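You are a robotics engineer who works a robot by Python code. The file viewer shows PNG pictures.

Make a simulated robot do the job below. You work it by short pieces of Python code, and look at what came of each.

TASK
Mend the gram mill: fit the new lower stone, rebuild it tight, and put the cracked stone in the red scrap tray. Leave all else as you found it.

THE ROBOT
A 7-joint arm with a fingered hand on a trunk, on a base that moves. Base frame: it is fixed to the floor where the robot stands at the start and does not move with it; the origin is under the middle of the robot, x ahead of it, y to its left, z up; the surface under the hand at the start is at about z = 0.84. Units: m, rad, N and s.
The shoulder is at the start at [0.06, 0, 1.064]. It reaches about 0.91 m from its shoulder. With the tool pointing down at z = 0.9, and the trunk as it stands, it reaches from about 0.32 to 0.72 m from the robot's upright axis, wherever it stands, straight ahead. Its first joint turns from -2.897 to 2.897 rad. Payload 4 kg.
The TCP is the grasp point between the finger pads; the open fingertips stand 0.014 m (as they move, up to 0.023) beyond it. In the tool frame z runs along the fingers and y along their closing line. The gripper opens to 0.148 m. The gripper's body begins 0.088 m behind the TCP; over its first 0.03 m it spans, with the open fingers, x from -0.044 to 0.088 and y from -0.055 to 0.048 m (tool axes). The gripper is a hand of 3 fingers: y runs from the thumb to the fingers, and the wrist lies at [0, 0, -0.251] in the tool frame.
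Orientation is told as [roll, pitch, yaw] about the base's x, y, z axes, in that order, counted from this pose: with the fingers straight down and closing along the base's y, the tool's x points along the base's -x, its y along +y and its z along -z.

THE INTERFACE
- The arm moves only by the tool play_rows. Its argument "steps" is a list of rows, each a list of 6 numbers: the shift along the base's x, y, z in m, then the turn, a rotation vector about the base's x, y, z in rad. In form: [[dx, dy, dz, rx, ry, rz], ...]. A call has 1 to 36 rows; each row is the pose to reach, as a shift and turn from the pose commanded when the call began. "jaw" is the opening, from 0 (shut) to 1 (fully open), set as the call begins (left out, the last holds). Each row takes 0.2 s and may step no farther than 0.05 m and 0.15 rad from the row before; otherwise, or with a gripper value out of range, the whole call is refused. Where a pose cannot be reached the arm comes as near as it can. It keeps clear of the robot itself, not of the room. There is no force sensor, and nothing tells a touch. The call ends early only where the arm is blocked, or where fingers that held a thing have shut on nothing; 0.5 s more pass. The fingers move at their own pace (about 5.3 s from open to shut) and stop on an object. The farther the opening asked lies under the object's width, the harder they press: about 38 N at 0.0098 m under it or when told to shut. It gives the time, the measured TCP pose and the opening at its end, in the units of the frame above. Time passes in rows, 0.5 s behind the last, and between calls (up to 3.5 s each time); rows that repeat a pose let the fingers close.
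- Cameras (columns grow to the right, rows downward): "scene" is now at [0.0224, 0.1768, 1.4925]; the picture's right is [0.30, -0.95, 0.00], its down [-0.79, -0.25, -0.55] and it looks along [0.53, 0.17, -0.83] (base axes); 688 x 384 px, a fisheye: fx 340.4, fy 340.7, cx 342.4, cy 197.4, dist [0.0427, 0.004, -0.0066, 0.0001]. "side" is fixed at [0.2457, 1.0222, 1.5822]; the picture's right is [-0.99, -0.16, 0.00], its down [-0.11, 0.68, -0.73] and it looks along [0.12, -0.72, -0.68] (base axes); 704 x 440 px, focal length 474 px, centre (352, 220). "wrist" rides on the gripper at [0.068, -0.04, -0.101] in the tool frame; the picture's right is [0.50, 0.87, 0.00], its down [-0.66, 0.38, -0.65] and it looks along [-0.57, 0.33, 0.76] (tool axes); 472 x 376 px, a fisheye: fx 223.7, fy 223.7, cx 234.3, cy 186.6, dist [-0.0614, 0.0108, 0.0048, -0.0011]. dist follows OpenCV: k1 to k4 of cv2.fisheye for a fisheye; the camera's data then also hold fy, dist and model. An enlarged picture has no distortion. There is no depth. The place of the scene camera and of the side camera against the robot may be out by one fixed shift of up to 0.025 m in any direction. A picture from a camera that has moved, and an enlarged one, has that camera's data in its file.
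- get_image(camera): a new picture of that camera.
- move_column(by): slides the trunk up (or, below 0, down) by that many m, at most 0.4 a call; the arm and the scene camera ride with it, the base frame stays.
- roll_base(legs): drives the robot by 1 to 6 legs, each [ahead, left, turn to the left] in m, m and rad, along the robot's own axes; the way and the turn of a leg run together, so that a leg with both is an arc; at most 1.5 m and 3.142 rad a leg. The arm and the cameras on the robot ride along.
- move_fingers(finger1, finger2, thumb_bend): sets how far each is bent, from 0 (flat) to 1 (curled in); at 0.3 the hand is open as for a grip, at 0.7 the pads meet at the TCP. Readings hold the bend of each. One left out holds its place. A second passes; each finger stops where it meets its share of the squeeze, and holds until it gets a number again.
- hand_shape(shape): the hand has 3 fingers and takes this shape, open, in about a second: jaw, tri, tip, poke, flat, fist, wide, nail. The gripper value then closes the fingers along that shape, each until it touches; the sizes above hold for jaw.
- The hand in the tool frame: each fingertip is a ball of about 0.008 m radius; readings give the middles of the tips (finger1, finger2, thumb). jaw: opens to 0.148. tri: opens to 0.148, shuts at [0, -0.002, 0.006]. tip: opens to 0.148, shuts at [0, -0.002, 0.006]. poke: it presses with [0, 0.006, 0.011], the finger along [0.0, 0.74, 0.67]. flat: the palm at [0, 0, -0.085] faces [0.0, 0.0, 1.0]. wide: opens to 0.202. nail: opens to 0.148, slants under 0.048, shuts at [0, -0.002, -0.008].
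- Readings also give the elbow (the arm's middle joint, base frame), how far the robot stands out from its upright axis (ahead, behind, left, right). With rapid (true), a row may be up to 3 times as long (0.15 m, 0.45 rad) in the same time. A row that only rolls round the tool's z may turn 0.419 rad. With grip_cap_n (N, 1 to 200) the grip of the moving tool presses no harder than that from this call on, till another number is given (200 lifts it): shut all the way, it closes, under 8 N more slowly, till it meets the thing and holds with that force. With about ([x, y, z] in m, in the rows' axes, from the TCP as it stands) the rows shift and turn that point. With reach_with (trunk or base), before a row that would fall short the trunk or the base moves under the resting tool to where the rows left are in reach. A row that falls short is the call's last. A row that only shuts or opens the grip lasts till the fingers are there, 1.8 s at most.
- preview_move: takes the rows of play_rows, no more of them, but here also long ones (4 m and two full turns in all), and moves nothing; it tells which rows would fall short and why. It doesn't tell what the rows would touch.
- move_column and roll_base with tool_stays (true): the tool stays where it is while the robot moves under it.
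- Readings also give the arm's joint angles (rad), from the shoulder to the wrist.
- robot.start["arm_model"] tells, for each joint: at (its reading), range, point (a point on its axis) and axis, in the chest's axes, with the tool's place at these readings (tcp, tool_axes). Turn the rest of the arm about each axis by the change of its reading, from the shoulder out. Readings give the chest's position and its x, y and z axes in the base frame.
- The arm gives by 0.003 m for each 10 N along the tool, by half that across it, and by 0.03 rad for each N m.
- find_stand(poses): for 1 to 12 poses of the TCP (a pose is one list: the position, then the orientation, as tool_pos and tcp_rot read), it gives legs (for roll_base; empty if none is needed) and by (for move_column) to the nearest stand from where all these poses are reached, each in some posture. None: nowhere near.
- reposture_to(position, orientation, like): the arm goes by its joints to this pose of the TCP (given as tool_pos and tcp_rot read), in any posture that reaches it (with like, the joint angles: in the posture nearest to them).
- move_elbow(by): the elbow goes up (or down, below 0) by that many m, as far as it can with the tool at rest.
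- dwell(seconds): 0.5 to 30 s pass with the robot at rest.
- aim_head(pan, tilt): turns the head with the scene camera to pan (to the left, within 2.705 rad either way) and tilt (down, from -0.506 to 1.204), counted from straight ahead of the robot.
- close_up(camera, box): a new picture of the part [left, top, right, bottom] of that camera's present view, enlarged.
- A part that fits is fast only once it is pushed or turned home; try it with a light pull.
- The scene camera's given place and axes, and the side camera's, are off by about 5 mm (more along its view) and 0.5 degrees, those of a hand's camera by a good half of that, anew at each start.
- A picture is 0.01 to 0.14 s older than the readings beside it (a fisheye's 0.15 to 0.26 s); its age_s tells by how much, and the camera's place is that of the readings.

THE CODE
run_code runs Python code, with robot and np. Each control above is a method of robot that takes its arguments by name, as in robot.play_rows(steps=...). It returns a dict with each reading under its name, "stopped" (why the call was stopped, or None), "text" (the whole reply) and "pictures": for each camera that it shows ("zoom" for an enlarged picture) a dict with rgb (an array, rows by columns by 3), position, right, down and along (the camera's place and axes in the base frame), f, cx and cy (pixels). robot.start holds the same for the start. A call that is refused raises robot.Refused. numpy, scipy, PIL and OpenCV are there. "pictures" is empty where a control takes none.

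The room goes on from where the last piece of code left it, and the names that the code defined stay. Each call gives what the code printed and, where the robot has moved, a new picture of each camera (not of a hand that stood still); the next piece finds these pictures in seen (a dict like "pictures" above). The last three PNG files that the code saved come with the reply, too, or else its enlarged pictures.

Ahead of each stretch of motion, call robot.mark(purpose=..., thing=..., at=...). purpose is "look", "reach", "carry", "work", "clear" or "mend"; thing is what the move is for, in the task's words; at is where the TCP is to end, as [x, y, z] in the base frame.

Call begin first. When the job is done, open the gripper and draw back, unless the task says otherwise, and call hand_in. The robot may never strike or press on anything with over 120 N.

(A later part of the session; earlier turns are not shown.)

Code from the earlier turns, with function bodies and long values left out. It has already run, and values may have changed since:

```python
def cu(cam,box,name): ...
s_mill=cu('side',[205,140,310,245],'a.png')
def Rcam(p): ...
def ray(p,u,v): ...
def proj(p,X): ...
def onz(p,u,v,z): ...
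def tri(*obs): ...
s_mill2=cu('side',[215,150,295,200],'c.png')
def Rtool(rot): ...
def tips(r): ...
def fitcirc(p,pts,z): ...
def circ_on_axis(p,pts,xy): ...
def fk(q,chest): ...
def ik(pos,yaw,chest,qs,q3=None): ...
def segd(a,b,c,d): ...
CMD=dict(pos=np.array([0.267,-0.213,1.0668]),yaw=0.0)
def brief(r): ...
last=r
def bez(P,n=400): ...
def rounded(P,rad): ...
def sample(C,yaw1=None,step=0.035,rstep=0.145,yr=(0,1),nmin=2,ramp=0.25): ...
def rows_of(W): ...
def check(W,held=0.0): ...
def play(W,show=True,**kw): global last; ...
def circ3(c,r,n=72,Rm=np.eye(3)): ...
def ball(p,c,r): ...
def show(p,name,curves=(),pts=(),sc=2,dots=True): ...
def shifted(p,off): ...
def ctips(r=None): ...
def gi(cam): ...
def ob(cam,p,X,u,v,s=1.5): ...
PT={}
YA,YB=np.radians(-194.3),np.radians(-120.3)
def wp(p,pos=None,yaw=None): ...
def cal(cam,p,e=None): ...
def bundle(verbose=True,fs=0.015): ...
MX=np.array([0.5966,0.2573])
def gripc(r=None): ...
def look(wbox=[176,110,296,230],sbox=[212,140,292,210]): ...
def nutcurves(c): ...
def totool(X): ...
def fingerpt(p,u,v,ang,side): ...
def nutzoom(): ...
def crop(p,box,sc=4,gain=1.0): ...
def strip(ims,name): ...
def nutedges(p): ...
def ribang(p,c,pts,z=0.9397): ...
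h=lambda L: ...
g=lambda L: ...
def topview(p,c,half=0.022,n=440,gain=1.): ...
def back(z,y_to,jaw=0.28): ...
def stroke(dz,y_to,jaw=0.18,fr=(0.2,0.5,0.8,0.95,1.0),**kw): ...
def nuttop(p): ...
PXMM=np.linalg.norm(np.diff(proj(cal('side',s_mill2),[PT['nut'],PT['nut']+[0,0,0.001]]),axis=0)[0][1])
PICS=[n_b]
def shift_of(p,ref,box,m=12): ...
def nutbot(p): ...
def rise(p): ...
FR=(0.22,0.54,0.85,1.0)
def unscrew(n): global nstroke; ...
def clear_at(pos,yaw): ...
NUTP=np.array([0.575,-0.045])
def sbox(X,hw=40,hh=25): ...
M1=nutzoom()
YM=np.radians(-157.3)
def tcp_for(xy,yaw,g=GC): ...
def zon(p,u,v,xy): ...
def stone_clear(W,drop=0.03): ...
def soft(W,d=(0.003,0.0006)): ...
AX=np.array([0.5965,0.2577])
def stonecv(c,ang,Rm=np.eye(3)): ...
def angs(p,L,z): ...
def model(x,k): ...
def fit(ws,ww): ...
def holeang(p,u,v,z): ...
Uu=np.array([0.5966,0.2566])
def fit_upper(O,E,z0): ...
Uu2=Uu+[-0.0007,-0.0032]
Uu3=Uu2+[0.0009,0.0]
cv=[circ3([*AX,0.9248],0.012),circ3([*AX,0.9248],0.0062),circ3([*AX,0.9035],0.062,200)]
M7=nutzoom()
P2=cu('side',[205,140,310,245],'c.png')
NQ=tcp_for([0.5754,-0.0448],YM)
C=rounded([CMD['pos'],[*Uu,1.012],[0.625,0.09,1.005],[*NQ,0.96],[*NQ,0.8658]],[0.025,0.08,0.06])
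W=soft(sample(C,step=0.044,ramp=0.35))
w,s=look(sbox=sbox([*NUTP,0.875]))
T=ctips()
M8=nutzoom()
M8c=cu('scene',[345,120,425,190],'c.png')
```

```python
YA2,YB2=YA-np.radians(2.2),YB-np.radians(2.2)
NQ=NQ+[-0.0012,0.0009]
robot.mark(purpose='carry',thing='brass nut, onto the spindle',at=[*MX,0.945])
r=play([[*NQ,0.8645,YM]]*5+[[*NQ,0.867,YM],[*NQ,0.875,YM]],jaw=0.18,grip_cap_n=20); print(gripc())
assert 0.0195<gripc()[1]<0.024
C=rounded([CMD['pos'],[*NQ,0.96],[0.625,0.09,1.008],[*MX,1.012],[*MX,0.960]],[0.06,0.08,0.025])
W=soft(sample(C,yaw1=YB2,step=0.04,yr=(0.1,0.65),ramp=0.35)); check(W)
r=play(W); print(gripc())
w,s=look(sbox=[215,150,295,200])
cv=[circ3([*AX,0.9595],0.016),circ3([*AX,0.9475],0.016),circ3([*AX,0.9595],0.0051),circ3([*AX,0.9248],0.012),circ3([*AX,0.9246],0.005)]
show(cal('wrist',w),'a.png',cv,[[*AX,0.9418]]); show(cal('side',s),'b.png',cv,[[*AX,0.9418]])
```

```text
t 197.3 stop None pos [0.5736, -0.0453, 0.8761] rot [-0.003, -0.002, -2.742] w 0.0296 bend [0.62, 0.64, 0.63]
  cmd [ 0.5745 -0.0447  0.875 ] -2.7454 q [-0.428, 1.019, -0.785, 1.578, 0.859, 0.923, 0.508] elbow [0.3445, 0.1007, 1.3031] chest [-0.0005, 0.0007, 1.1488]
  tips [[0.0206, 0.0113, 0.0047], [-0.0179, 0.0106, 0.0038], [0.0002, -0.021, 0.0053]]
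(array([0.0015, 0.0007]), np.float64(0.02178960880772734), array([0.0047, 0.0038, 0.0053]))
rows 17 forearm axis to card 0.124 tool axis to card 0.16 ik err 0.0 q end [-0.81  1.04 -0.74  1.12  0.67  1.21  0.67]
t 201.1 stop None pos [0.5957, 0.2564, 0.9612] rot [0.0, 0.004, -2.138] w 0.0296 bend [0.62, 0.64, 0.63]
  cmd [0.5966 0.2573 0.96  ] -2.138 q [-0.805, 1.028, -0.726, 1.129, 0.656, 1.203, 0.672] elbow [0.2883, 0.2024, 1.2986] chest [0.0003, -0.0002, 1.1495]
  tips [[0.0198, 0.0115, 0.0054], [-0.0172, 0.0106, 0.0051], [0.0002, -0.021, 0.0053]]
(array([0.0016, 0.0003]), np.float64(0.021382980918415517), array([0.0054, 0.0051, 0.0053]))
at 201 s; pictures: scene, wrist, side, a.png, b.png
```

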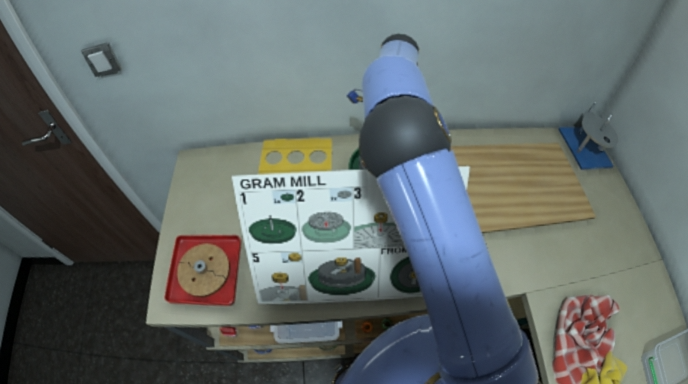

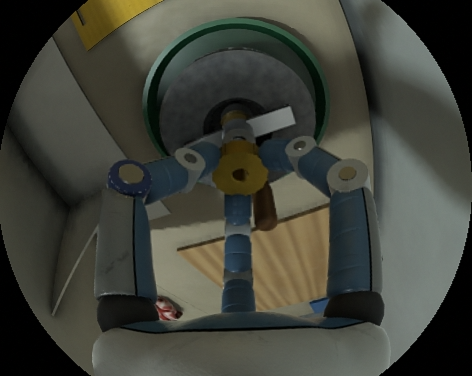

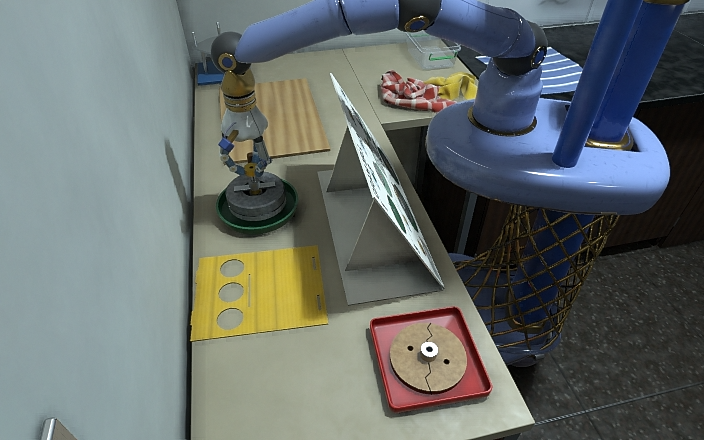

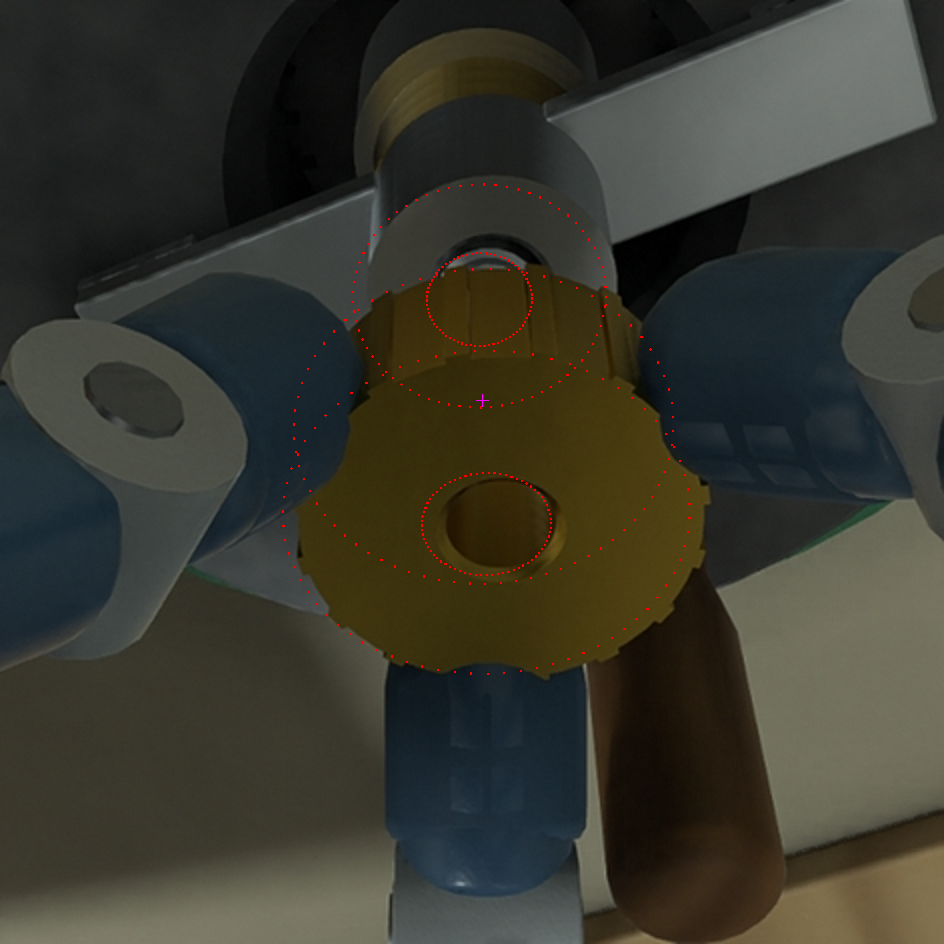

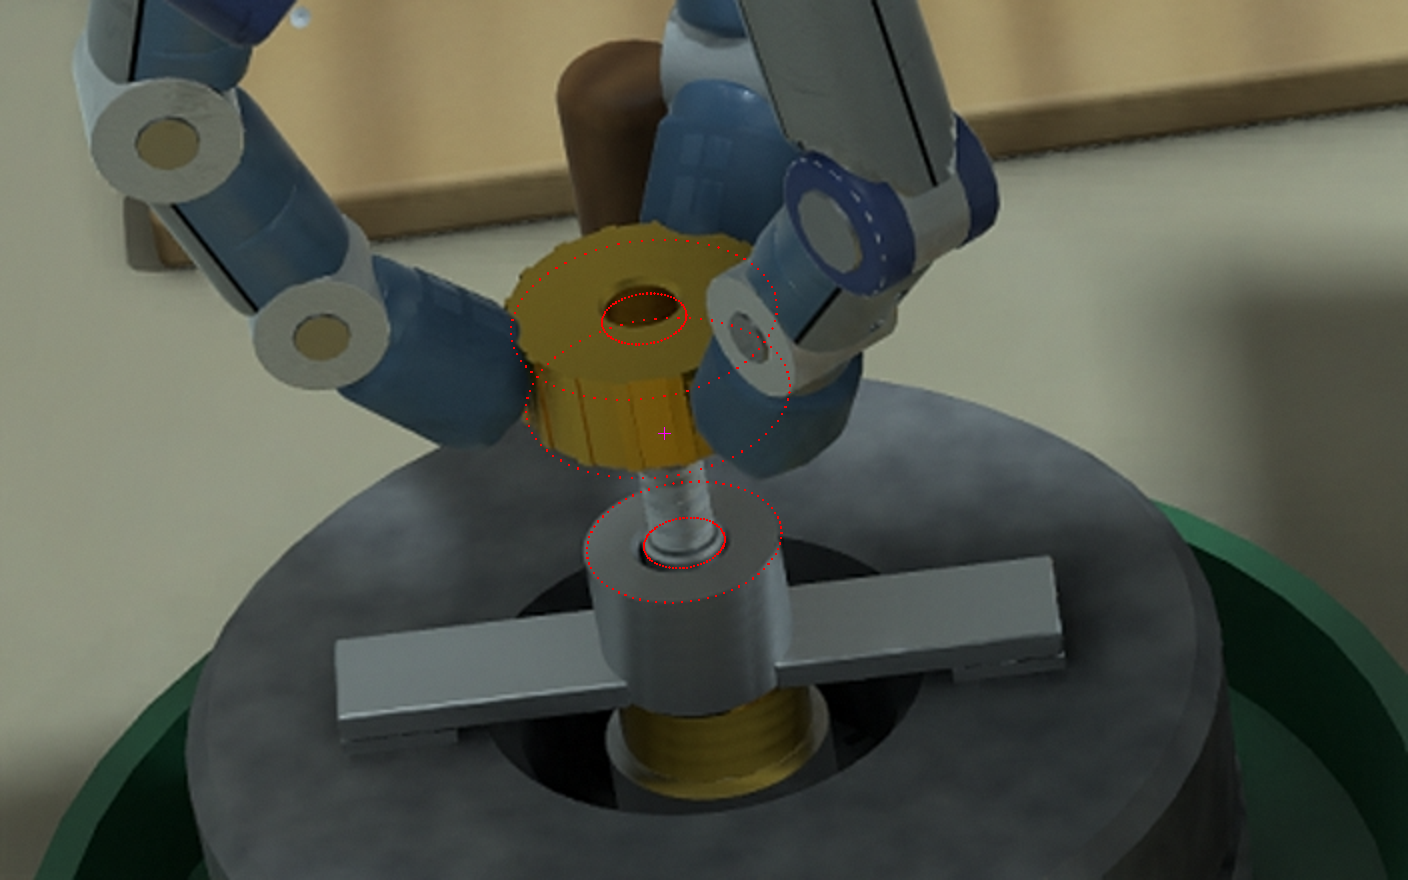

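```python
X,e=tri((shifted(cal('wrist',w),[-0.0008,-0.0005,0.0005]),251.5,265),(cal('side',s),320,152)); print(X,e,(X[:2]-AX)*1000)
NX=MX-(X[:2]-AX); dzn=X[2]-CMD['pos'][2]; print(NX,dzn)
assert np.linalg.norm(NX-MX)<0.0025
zt=0.9397+0.0048-0.0005
r=play([[*NX,z,YB2] for z in (0.958,0.9545,0.951,0.9475,0.9452,zt-0.0005)]); print(gripc())
w=wp(cu('wrist',[176,110,296,230],'a.png')); p=nutzoom(); print('rise',rise(p))
strip([crop(q,(255,140,420,370),3,1.3) for q in (PICS[-2],p)],'b.png')
```

```text
[0.5972 0.2566 0.9604] [0.00037027834992996053, 0.00037027834993014783] [ 0.6812 -1.0989]
[0.5959 0.2584] 0.0004240270848272498
t 202.5 stop None pos [0.5948, 0.2574, 0.9455] rot [0.0, 0.004, -2.138] w 0.0298 bend [0.62, 0.64, 0.63]
  cmd [0.5959 0.2584 0.9435] -2.138 q [-0.803, 1.047, -0.714, 1.141, 0.665, 1.171, 0.668] elbow [0.2905, 0.2048, 1.2917] chest [0.0003, -0.0001, 1.1495]
  tips [[0.0198, 0.0115, 0.0054], [-0.0172, 0.0106, 0.0051], [0.0002, -0.021, 0.0053]]
(array([0.0016, 0.0003]), np.float64(0.021382980918415517), array([0.0054, 0.0051, 0.0053]))
rise 4.943006604950806
at 203 s; pictures: scene, wrist, side, a.png, c.png, b.png
```

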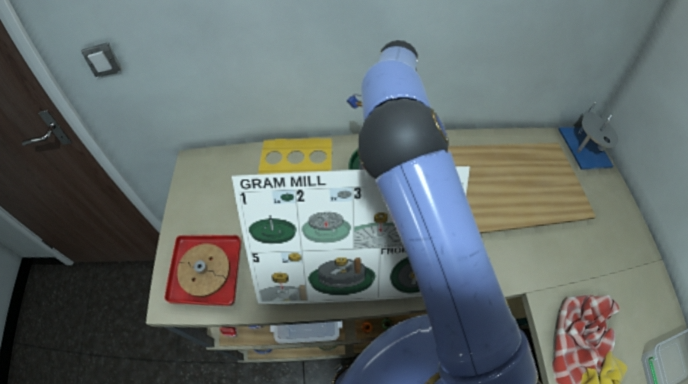

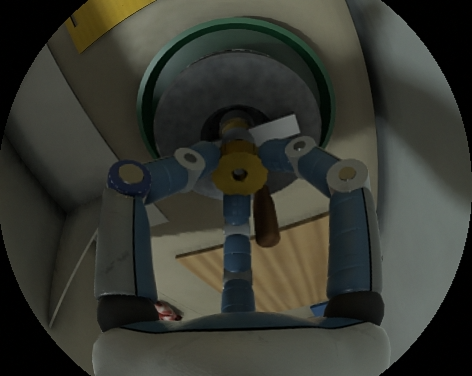

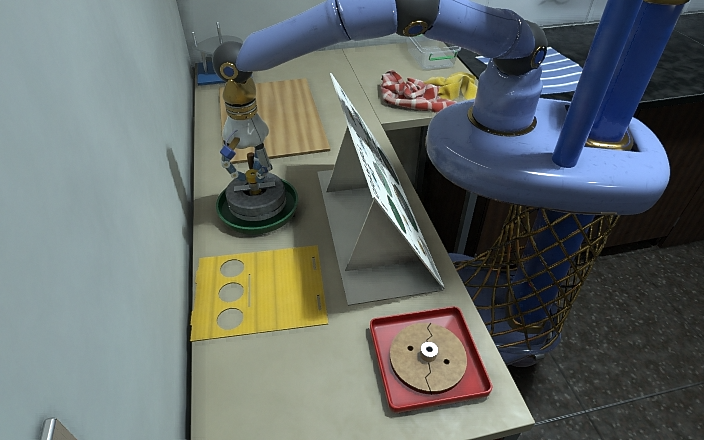

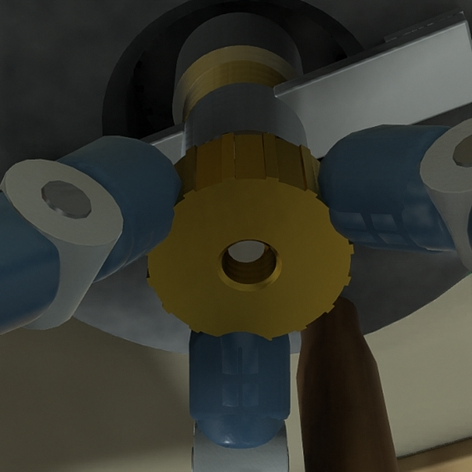

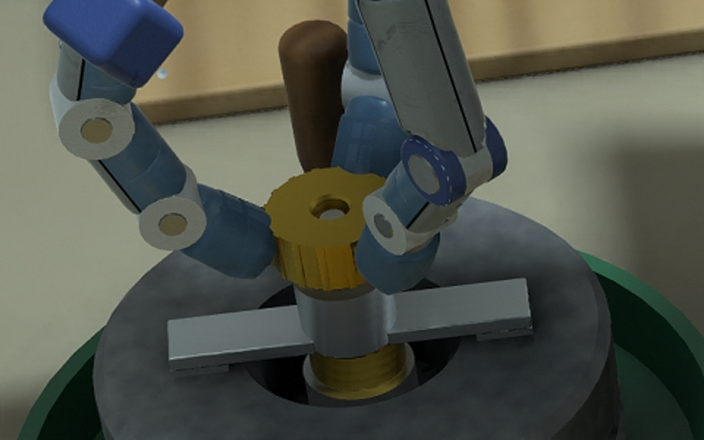

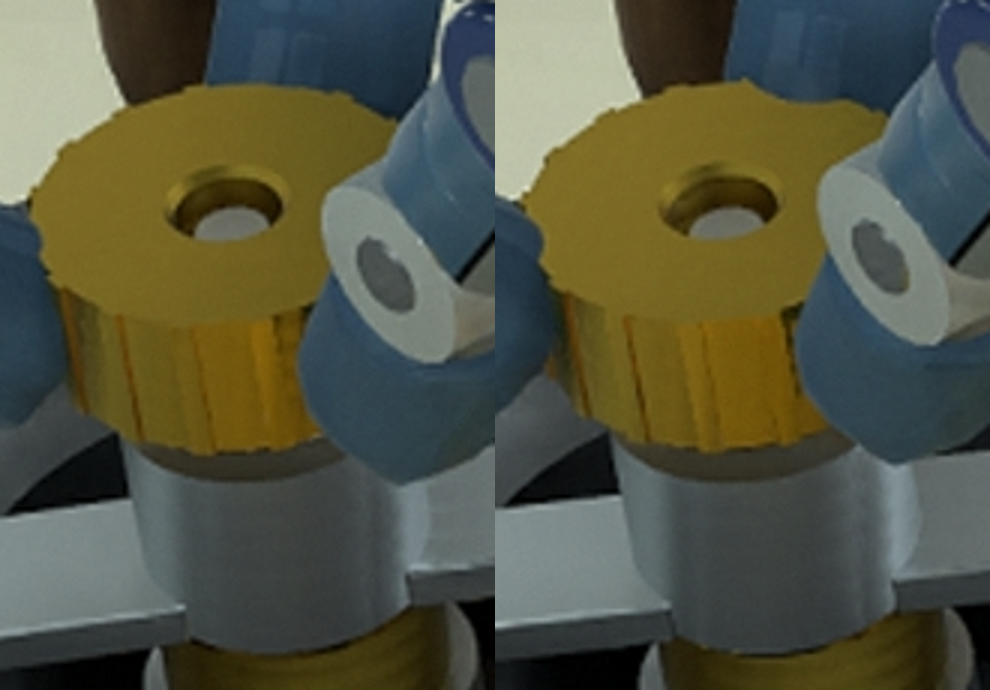

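```python
robot.mark(purpose='work',thing='brass nut: screw down and tighten',at=[*MX,0.9385])
def nutbot2(p,cols):
    a=p['rgb'].astype(float); y=(a[...,0]-a[...,2]); out=[]
    for c0 in cols:
        col=y[:,c0:c0+4].mean(1); i=330
        th=0.5*np.median(col[:330][col[:330]>35][-25:])
        while col[i]<th: i-=1
        out.append(i+(col[i]-th)/(col[i]-col[i+1]))
    return np.array(out)
COLS=range(332,372,4); NB1=nutbot2(s_mill2,COLS)
def rise2(p): return float(np.median(NB1-nutbot2(p,COLS))/PXMM)
off=AX-NX; z0=CMD['pos'][2]
def rot2(v,a): return np.array([np.cos(a)*v[0]-np.sin(a)*v[1],np.sin(a)*v[0]+np.cos(a)*v[1]])
fr=np.cumsum([.07,.11,.115,.115,.115,.115,.115,.11,.085,.05])
W=[[*(AX-rot2(off,(YA2-YB2)*f)),z0-0.0005*f,YB2+(YA2-YB2)*f] for f in fr]
r=play(W,show=False)
H2=[]; P2S=[]; W2S=[]
def note_stroke(r):
    p=nutzoom(); H2.append(rise2(p)); P2S.append(p); W2S.append(wp(cu('wrist',[176,110,296,230],'b.png')))
    sh=shift_of(p,M8,(470,262,545,345))[0]
    print(len(H2),'rise',round(H2[-1],2),'t',r['time'],'pos',r['tool_pos'],'yaw err',round((r['tcp_rot'][2]-CMD['yaw']+np.pi)%(2*np.pi)-np.pi,3),'w',r['gripper_width'],'bar',sh.round(1))
    return sh
note_stroke(r)
def screw(n,stop=0.45):
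    for k in range(n):
        h0=H2[-1]
        back(0.9385+h0/1000,YB2,jaw=0.265)
        r=stroke(-0.0007,YA2,fr=FR,grip_cap_n=30)
        sh=note_stroke(r)
        if not -0.55<H2[-1]-h0<0.0 or np.abs(sh).max()>3 or H2[-1]<stop: break
screw(3)
strip([crop(p,(255,140,420,370),3,1.3) for p in P2S[-3:]],'a.png')
```

```text
1 rise 4.71 t 204.9 pos [0.5954, 0.2597, 0.9429] yaw err 0.0 w 0.0298 bar [ 0.  -0.2]
2 rise 4.4 t 209.3 pos [0.5964, 0.2569, 0.9421] yaw err 0.003 w 0.0305 bar [ 0.1 -0.3]
3 rise 4.15 t 213.2 pos [0.5952, 0.2578, 0.9429] yaw err 0.003 w 0.0292 bar [ 0.1 -0.3]
4 rise 4.06 t 217.2 pos [0.5971, 0.2572, 0.943] yaw err -0.007 w 0.0268 bar [ 0.1 -0.3]
at 217 s; pictures: scene, wrist, side, c.png, b.png, a.png
```

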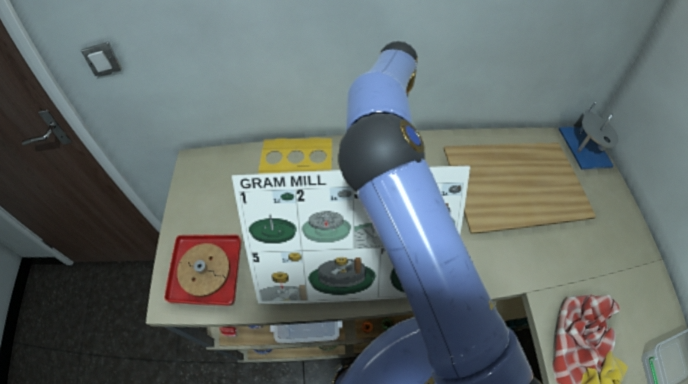

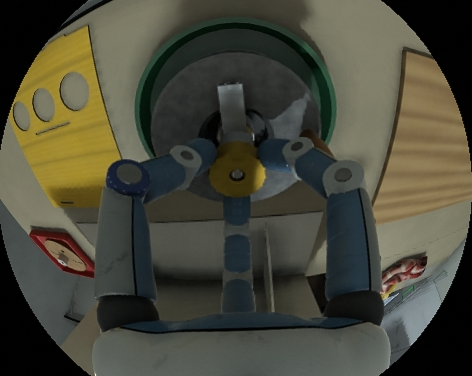

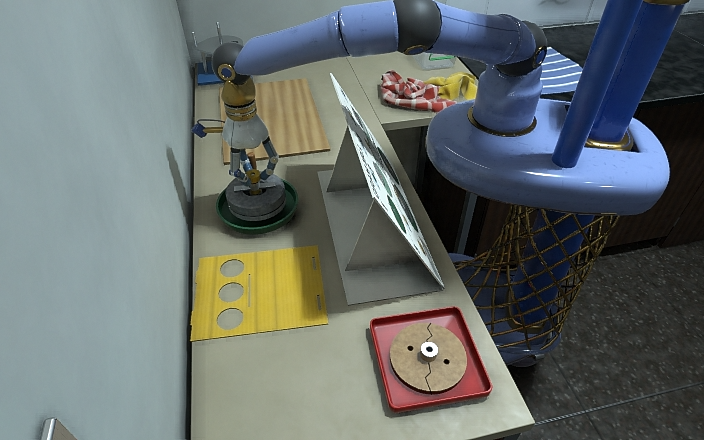

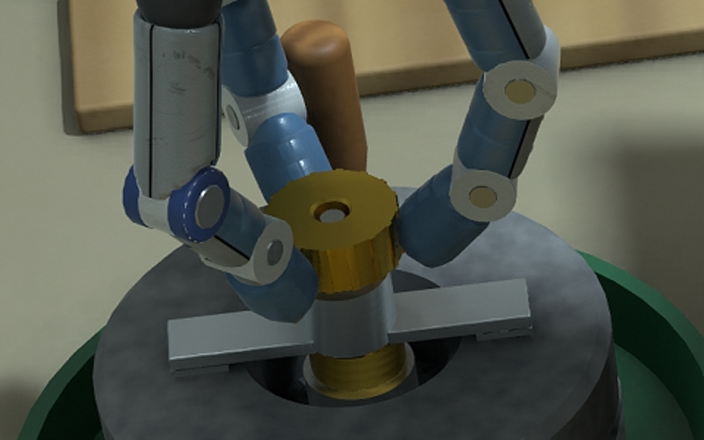

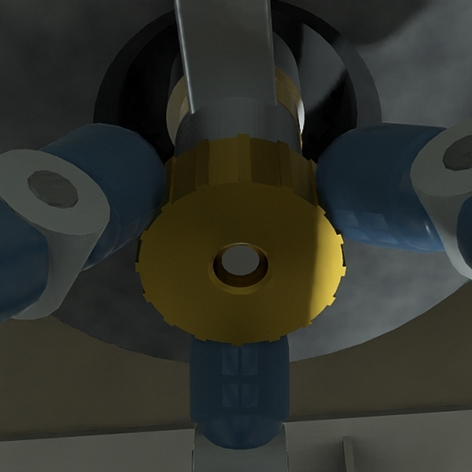

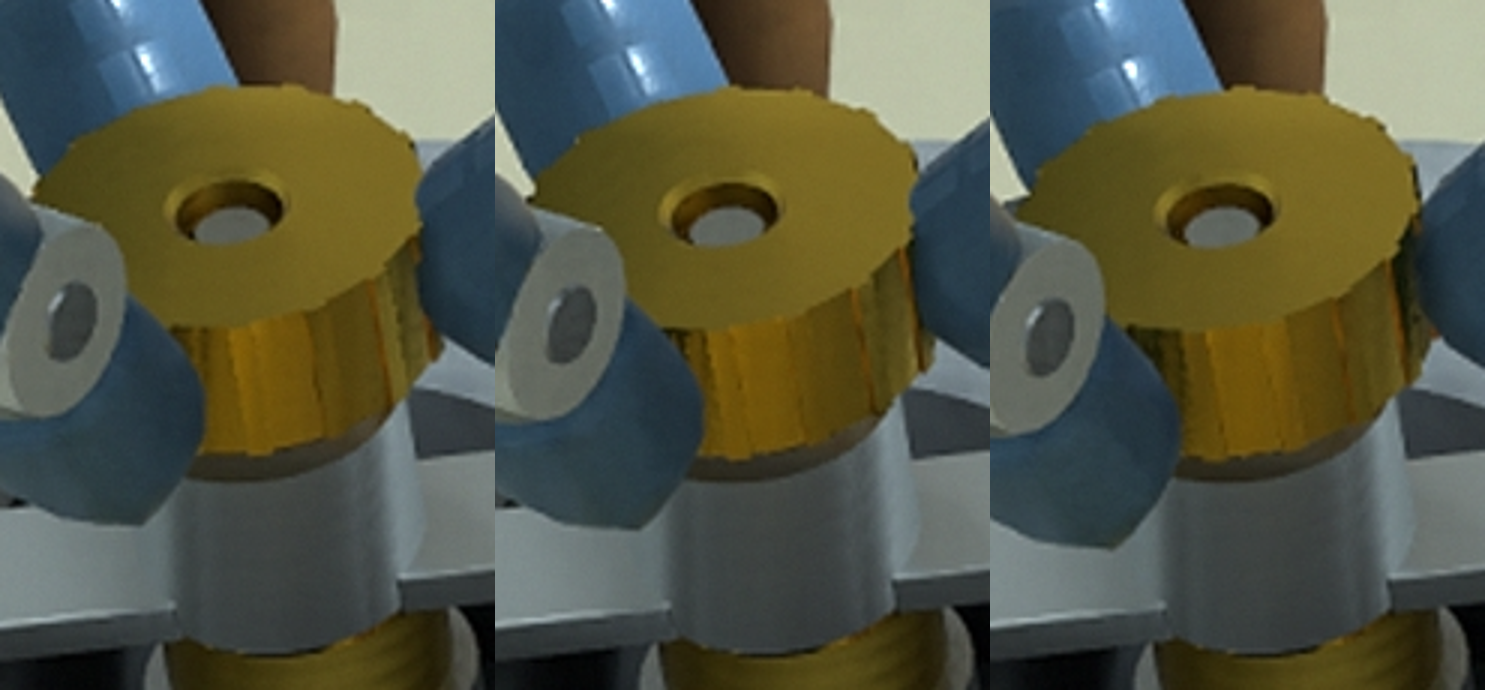

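```python
def screw(n,stop=0.42):
    for k in range(n):
        h0=H2[-1]
        back(0.9392+h0/1000,YB2,jaw=0.265)
        r=stroke(-0.0005,YA2,fr=FR)
        sh=note_stroke(r)
        if not -0.6<H2[-1]-h0<0.05 or np.abs(sh).max()>3 or H2[-1]<stop: break
screw(16)
strip([crop(p,(255,140,420,370),3,1.3) for p in P2S[-2:]+[s_mill2]],'a.png')
```

```text
5 rise 3.81 t 220.8 pos [0.5957, 0.2576, 0.9425] yaw err -0.004 w 0.0308 bar [ 0.  -0.3]
6 rise 3.53 t 224.7 pos [0.5964, 0.2587, 0.943] yaw err -0.001 w 0.0296 bar [ 0.  -0.3]
7 rise 3.3 t 229.5 pos [0.5973, 0.2569, 0.9425] yaw err 0.006 w 0.0309 bar [-0.  -0.3]
8 rise 3.1 t 233.7 pos [0.5956, 0.2584, 0.9435] yaw err -0.001 w 0.0283 bar [ 0.1 -0.3]
9 rise 2.79 t 237.8 pos [0.5958, 0.2575, 0.9421] yaw err -0.005 w 0.0295 bar [-0.  -0.2]
10 rise 2.57 t 241.9 pos [0.5968, 0.2582, 0.9412] yaw err -0.004 w 0.0298 bar [ 0.1 -0.3]
11 rise 2.3 t 246.2 pos [0.5972, 0.258, 0.9421] yaw err -0.005 w 0.03 bar [-0.  -0.2]
12 rise 2.06 t 250.5 pos [0.5974, 0.2571, 0.9406] yaw err -0.002 w 0.031 bar [ 0.  -0.3]
13 rise 1.85 t 254.6 pos [0.5956, 0.2577, 0.9417] yaw err -0.006 w 0.0284 bar [ 0.1 -0.3]
14 rise 1.65 t 258.8 pos [0.5965, 0.2574, 0.9399] yaw err -0.004 w 0.0303 bar [ 0.1 -0.3]
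15 rise 1.37 t 262.7 pos [0.5962, 0.259, 0.941] yaw err -0.002 w 0.0292 bar [ 0.  -0.3]
16 rise 1.11 t 266.8 pos [0.5966, 0.2573, 0.9411] yaw err -0.007 w 0.0285 bar [-0.  -0.3]
17 rise 0.88 t 271.4 pos [0.5956, 0.259, 0.9399] yaw err 0.003 w 0.0309 bar [ 0.  -0.3]
18 rise 0.61 t 275.4 pos [0.5953, 0.2589, 0.9394] yaw err -0.001 w 0.0287 bar [-0.  -0.3]
19 rise 0.37 t 279.3 pos [0.5956, 0.259, 0.9395] yaw err -0.006 w 0.0281 bar [-0.  -0.3]
at 279 s; pictures: scene, wrist, side, c.png, b.png, a.png
```

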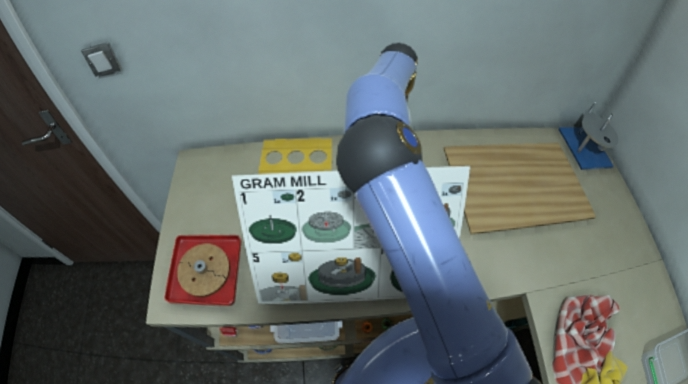

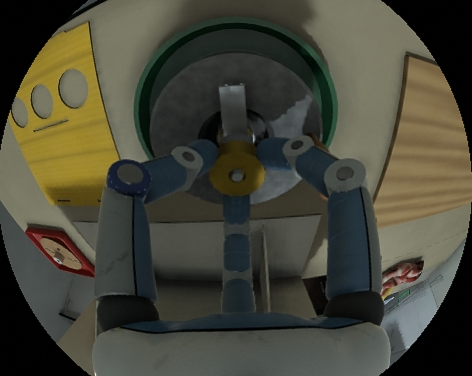

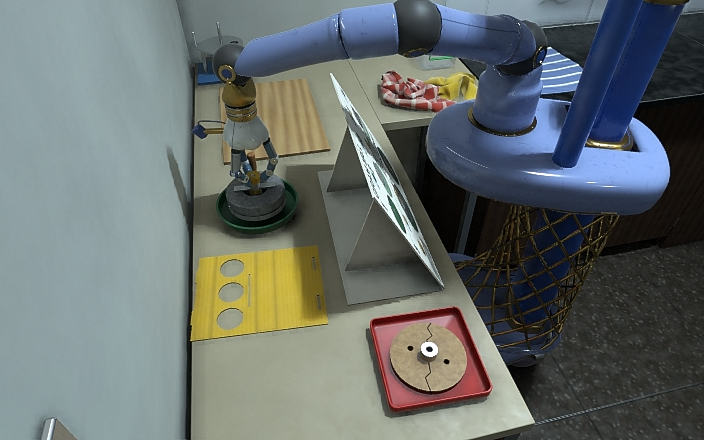

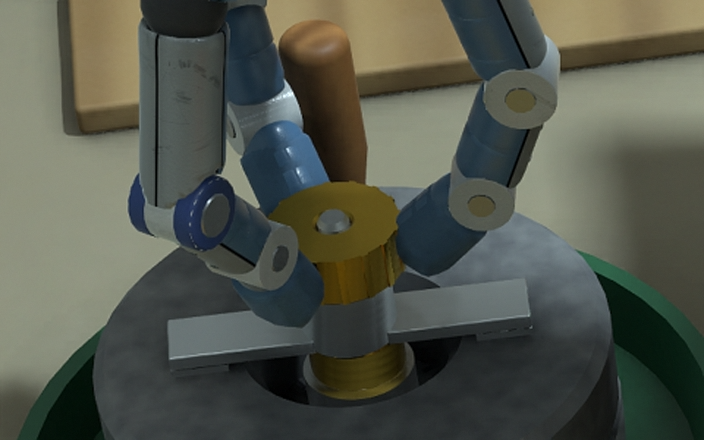

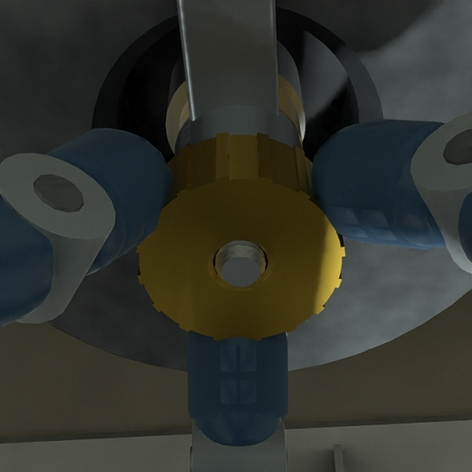

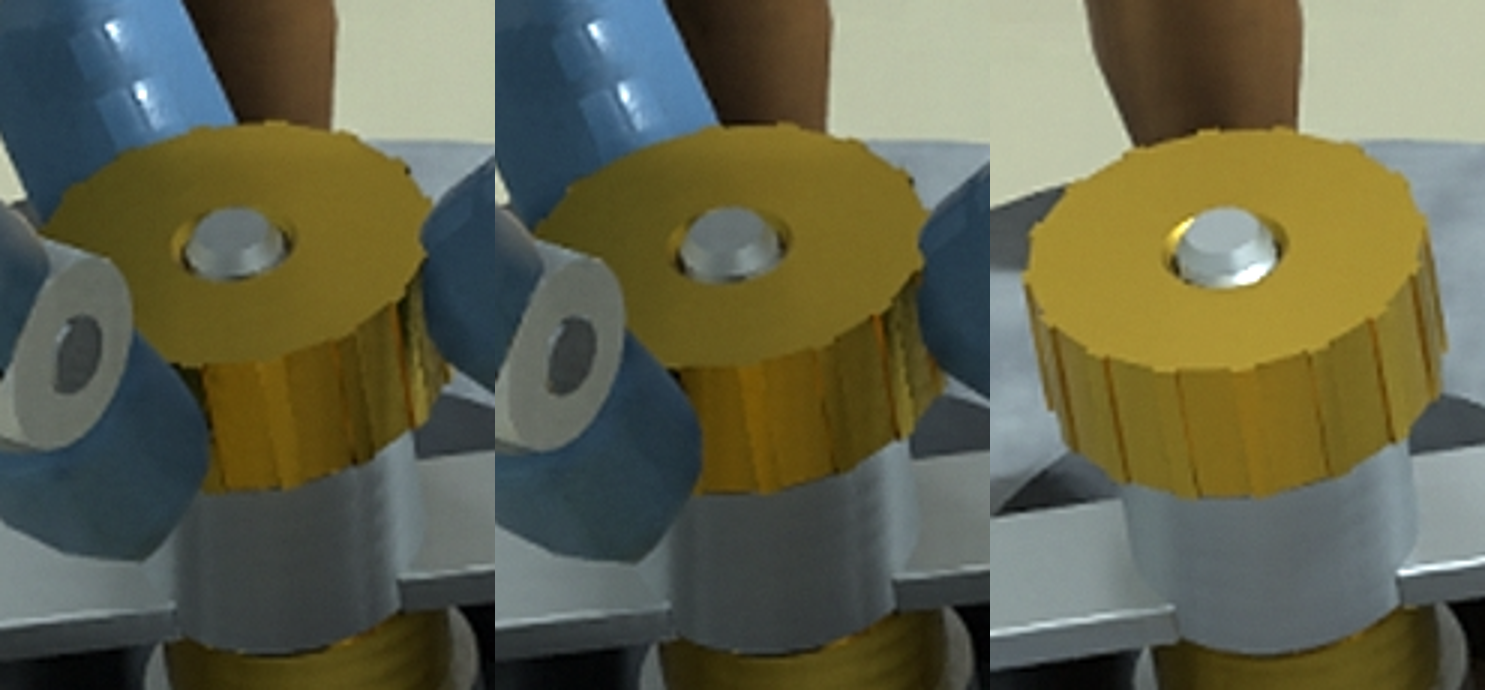

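```python
def twist(r=None):
    r=r or last; P=np.array(r['fingertips'])[:,:2]; c=P.mean(0); a=np.degrees(np.arctan2(*(P-c).T[::-1]))
    return ((a-np.array([30,150,-90])+180)%360-180).mean().round(1)
r=back(0.939,YB2,jaw=0.265); wa=wp(cu('wrist',[176,110,296,230],'b.png'))
r=stroke(-0.0004,YA2,jaw=0.165,fr=(0.2,0.48,0.74,0.92,1.0)); note_stroke(r); brief(r); print('twist',twist())
strip([crop(p,(255,140,420,370),3,1.3) for p in P2S[-2:]+[s_mill2]],'a.png')
strip([crop(p,(100,80,400,420),2,1.8) for p in (wa,W2S[-1])],'b.png')
```

```text
20 rise 0.08 t 283.6 pos [0.5971, 0.2579, 0.9379] yaw err -0.003 w 0.03 bar [-0.  -0.3]
t 283.6 stop None pos [0.5971, 0.2579, 0.9379] rot [-0.002, -0.004, 2.851] w 0.03 bend [0.63, 0.64, 0.62]
  cmd [0.5966 0.2573 0.9386] -3.4296 q [-0.887, 1.15, -0.942, 1.129, 0.894, 1.258, 1.868] elbow [0.2833, 0.2274, 1.2694] chest [0.0007, 0.0001, 1.1495]
  tips [[0.0188, 0.0102, 0.0046], [-0.0178, 0.0087, 0.0052], [-0.0002, -0.0203, 0.0052]]
twist 0.6
at 284 s; pictures: scene, wrist, side, c.png, a.png, b.png
```

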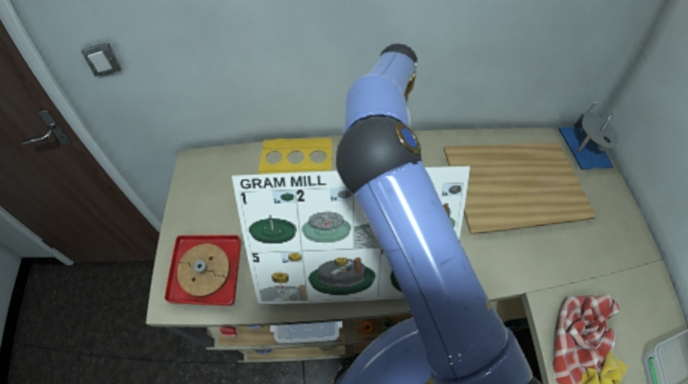

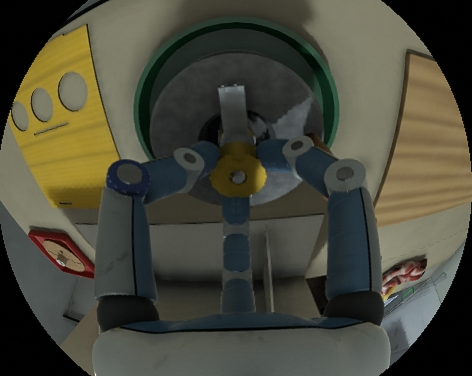

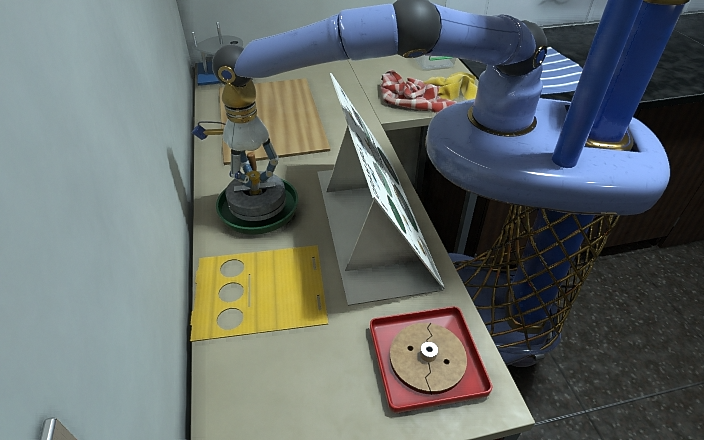

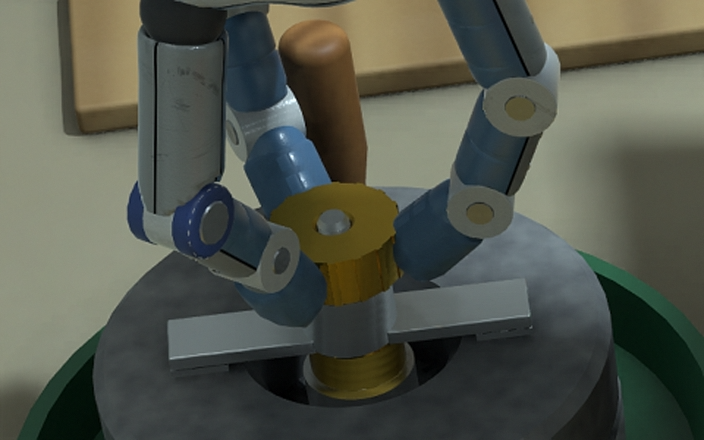

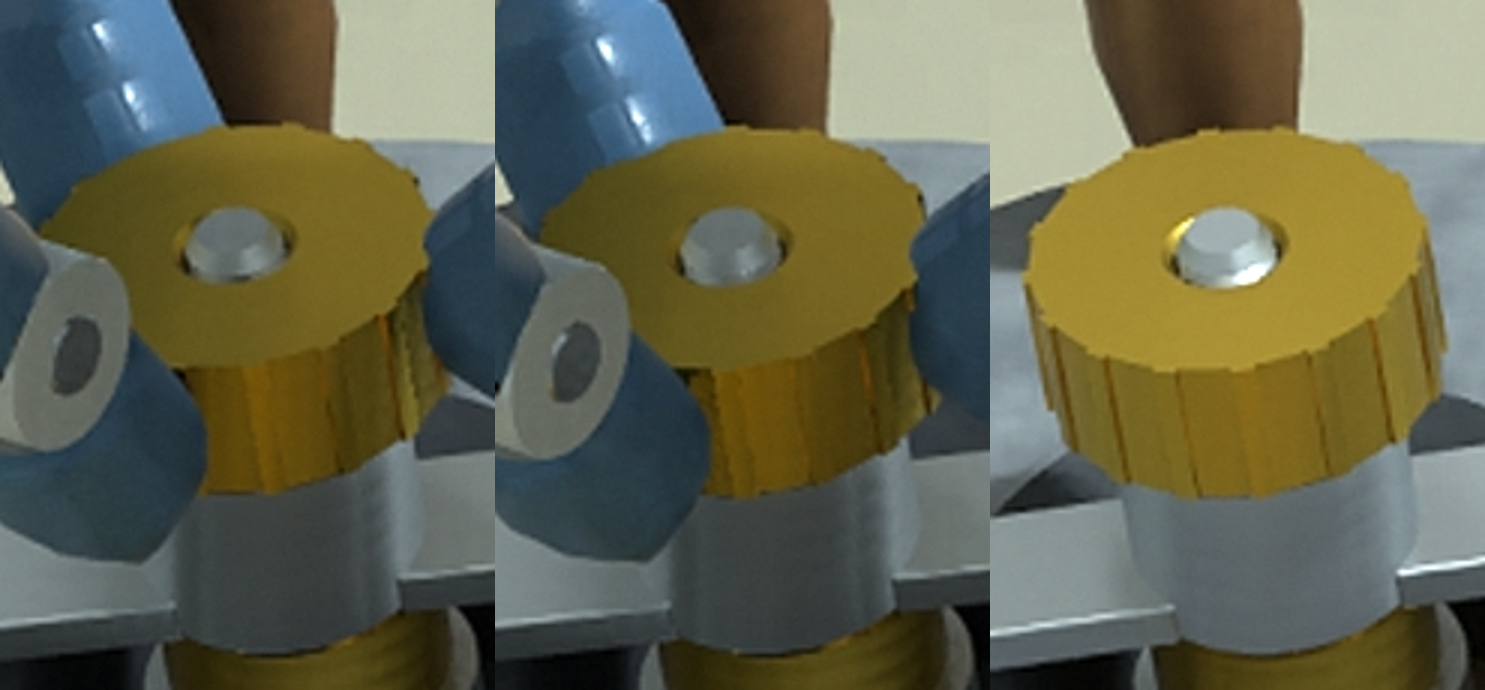

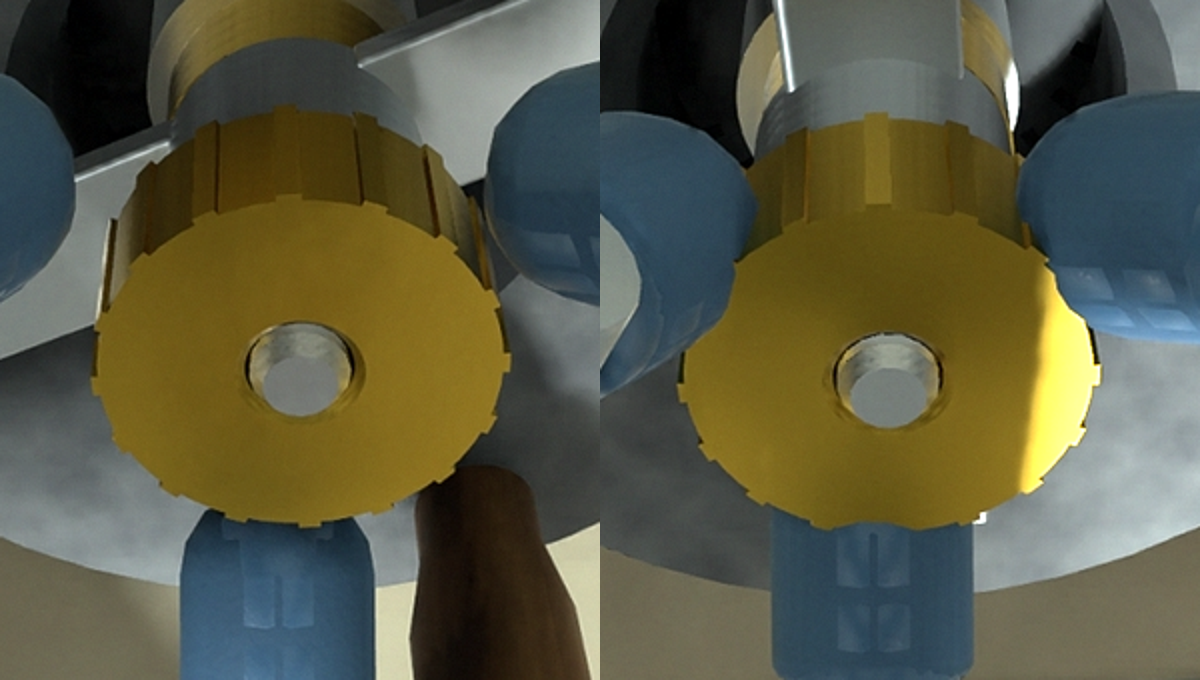

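```python
r=back(0.939,YB2,jaw=0.265); wa=wp(cu('wrist',[176,110,296,230],'b.png')); PB=cu('side',[205,140,310,245],'c.png')
r=play([[*MX,0.939,YB2]]*2+[[*MX,0.9388,YB2-np.radians(a)] for a in (7,16,25,33,40,45,48)],jaw=0.145,grip_cap_n=32); note_stroke(r); print('twist',twist())
strip([crop(p,(255,140,420,370),3,1.3) for p in P2S[-2:]+[s_mill2]],'a.png')
strip([crop(p,(100,80,400,420),2,1.8) for p in (wa,W2S[-1])],'b.png')
```

```text
t 288.5 stop None pos [0.5943, 0.2572, 0.9389] rot [-0.004, -0.002, -2.966] w 0.0278 bend [0.63, 0.65, 0.63]
  cmd [0.5966 0.2573 0.9388] -2.9758 q [-0.873, 1.126, -0.897, 1.138, 0.85, 1.237, 1.417] elbow [0.2839, 0.2217, 1.2754] chest [-0.0003, 0.0002, 1.149]
  tips [[0.0203, 0.008, 0.0047], [-0.0139, 0.012, 0.0039], [-0.0004, -0.0198, 0.0042]]
21 rise 18.65 t 288.5 pos [0.5943, 0.2572, 0.9389] yaw err 0.01 w 0.0278 bar [ 0.3 -0.3]
twist -6.8
at 289 s; pictures: scene, wrist, side, c.png, a.png, b.png
```

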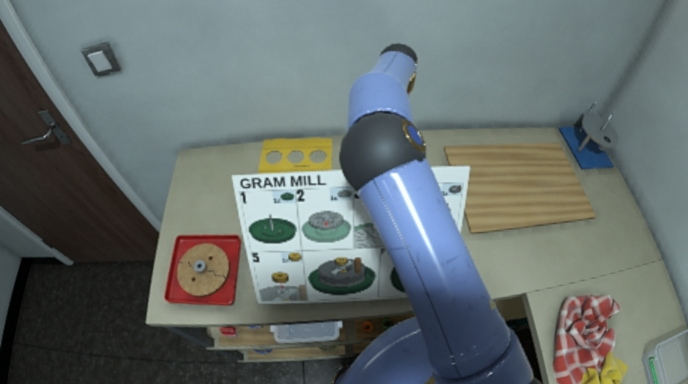

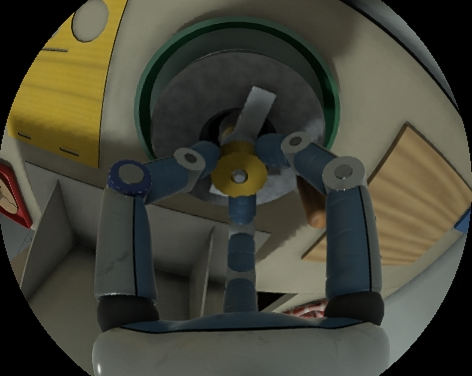

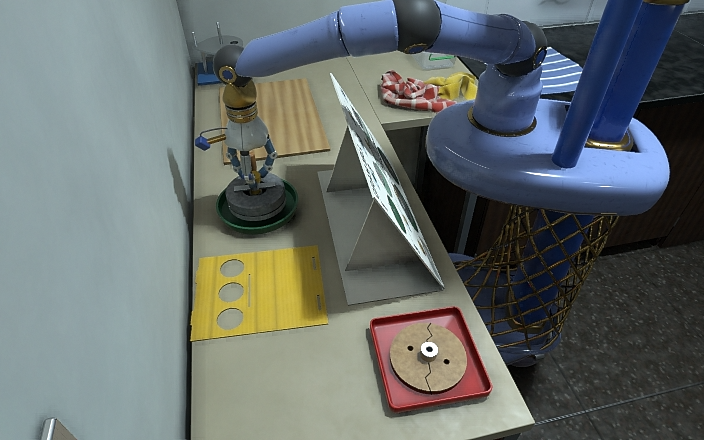

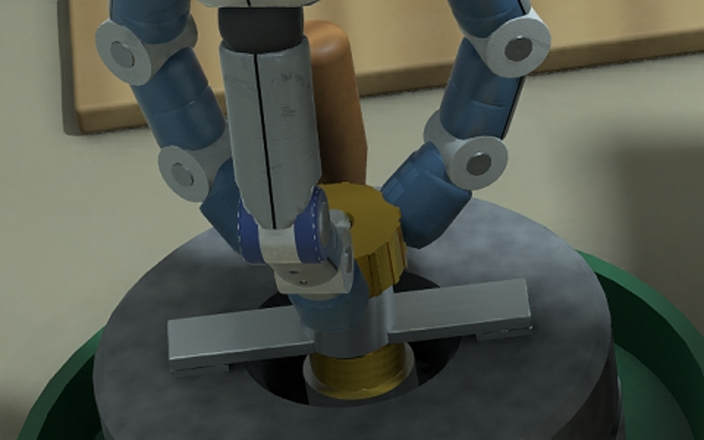

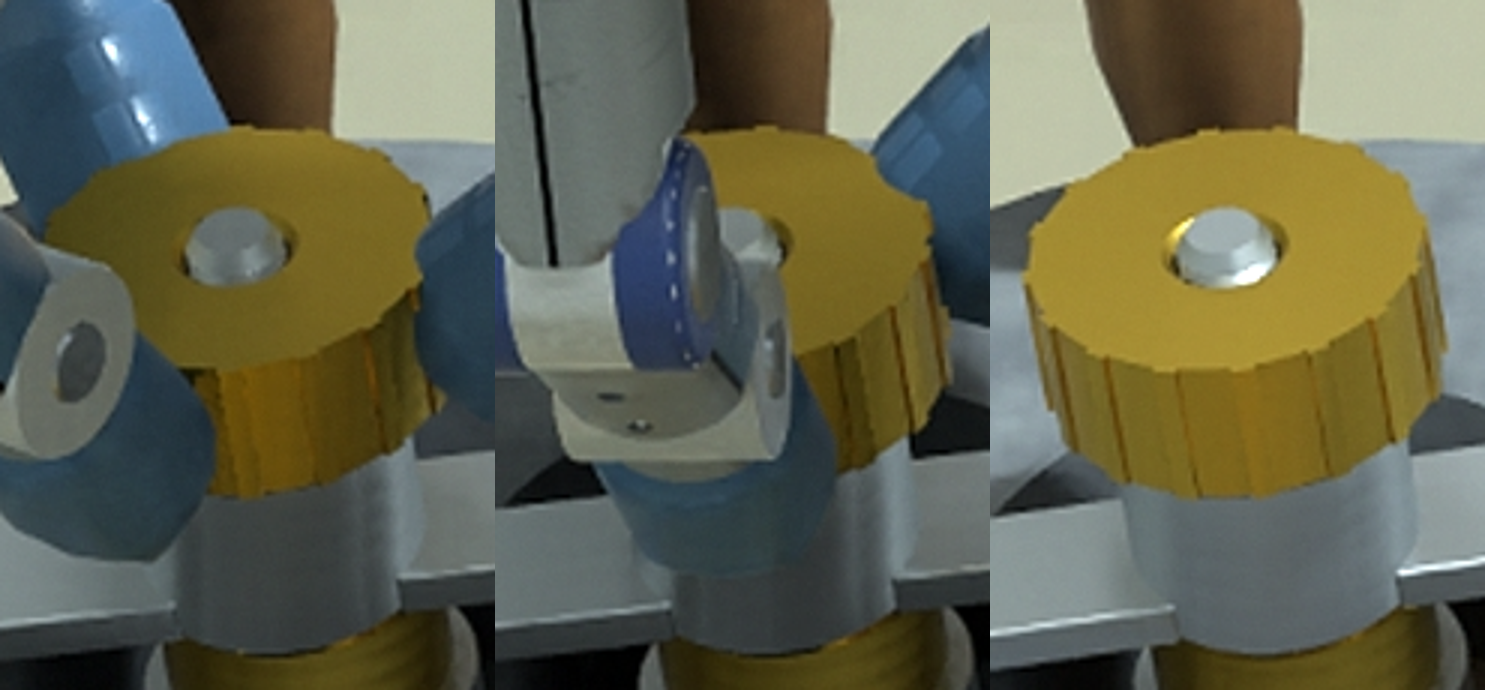

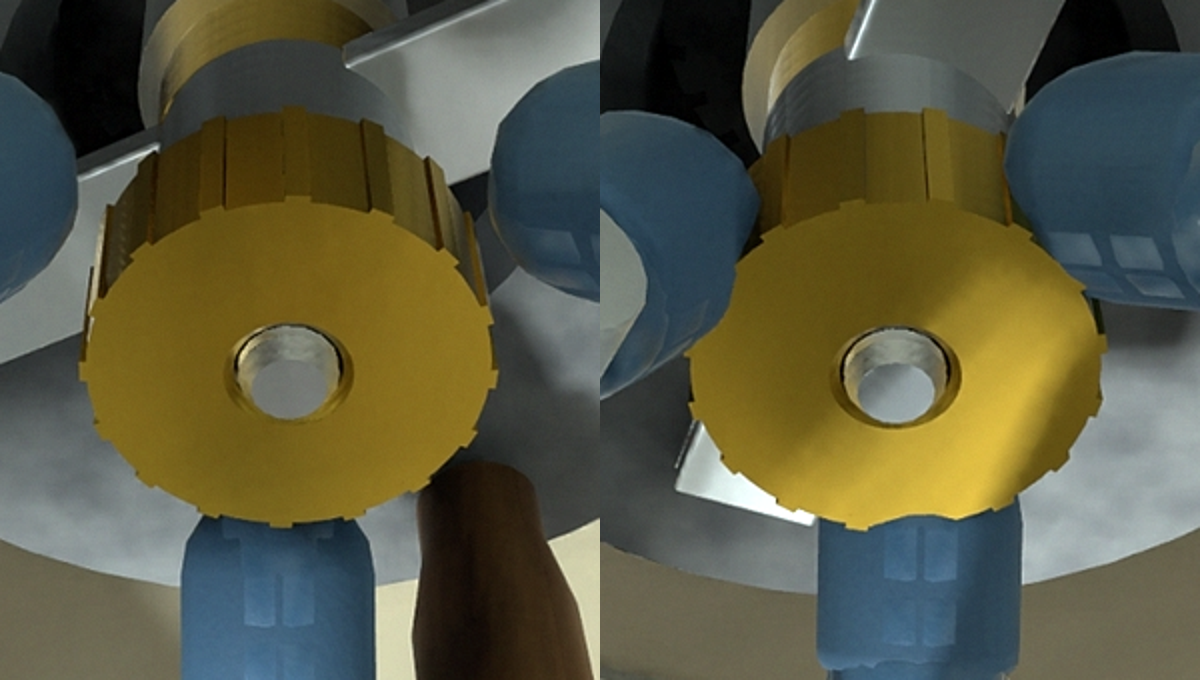

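```python
r=play([[*MX,0.9388,YB2-np.radians(a)] for a in (52,58,64,68,70)]); note_stroke(r); print('twist',twist())
strip([crop(p,(255,140,420,370),3,1.3) for p in P2S[-2:]+[s_mill2]],'a.png')
strip([crop(p,(100,80,400,420),2,1.8) for p in W2S[-2:]],'b.png')
```

```text
t 290.0 stop None pos [0.5979, 0.257, 0.9385] rot [0.0, -0.004, 2.929] w 0.0273 bend [0.65, 0.64, 0.62]
  cmd [0.5966 0.2573 0.9388] -3.3598 q [-0.881, 1.15, -0.942, 1.121, 0.888, 1.264, 1.792] elbow [0.2819, 0.2244, 1.2657] chest [0.0002, -0.0, 1.149]
  tips [[0.0173, 0.0068, 0.0048], [-0.0138, 0.0146, 0.0054], [-0.0001, -0.021, 0.0059]]
22 rise 0.05 t 290.0 pos [0.5979, 0.257, 0.9385] yaw err 0.006 w 0.0273 bar [ 0.1 -0.3]
twist -8.3
at 290 s; pictures: scene, wrist, side, c.png, a.png, b.png
```

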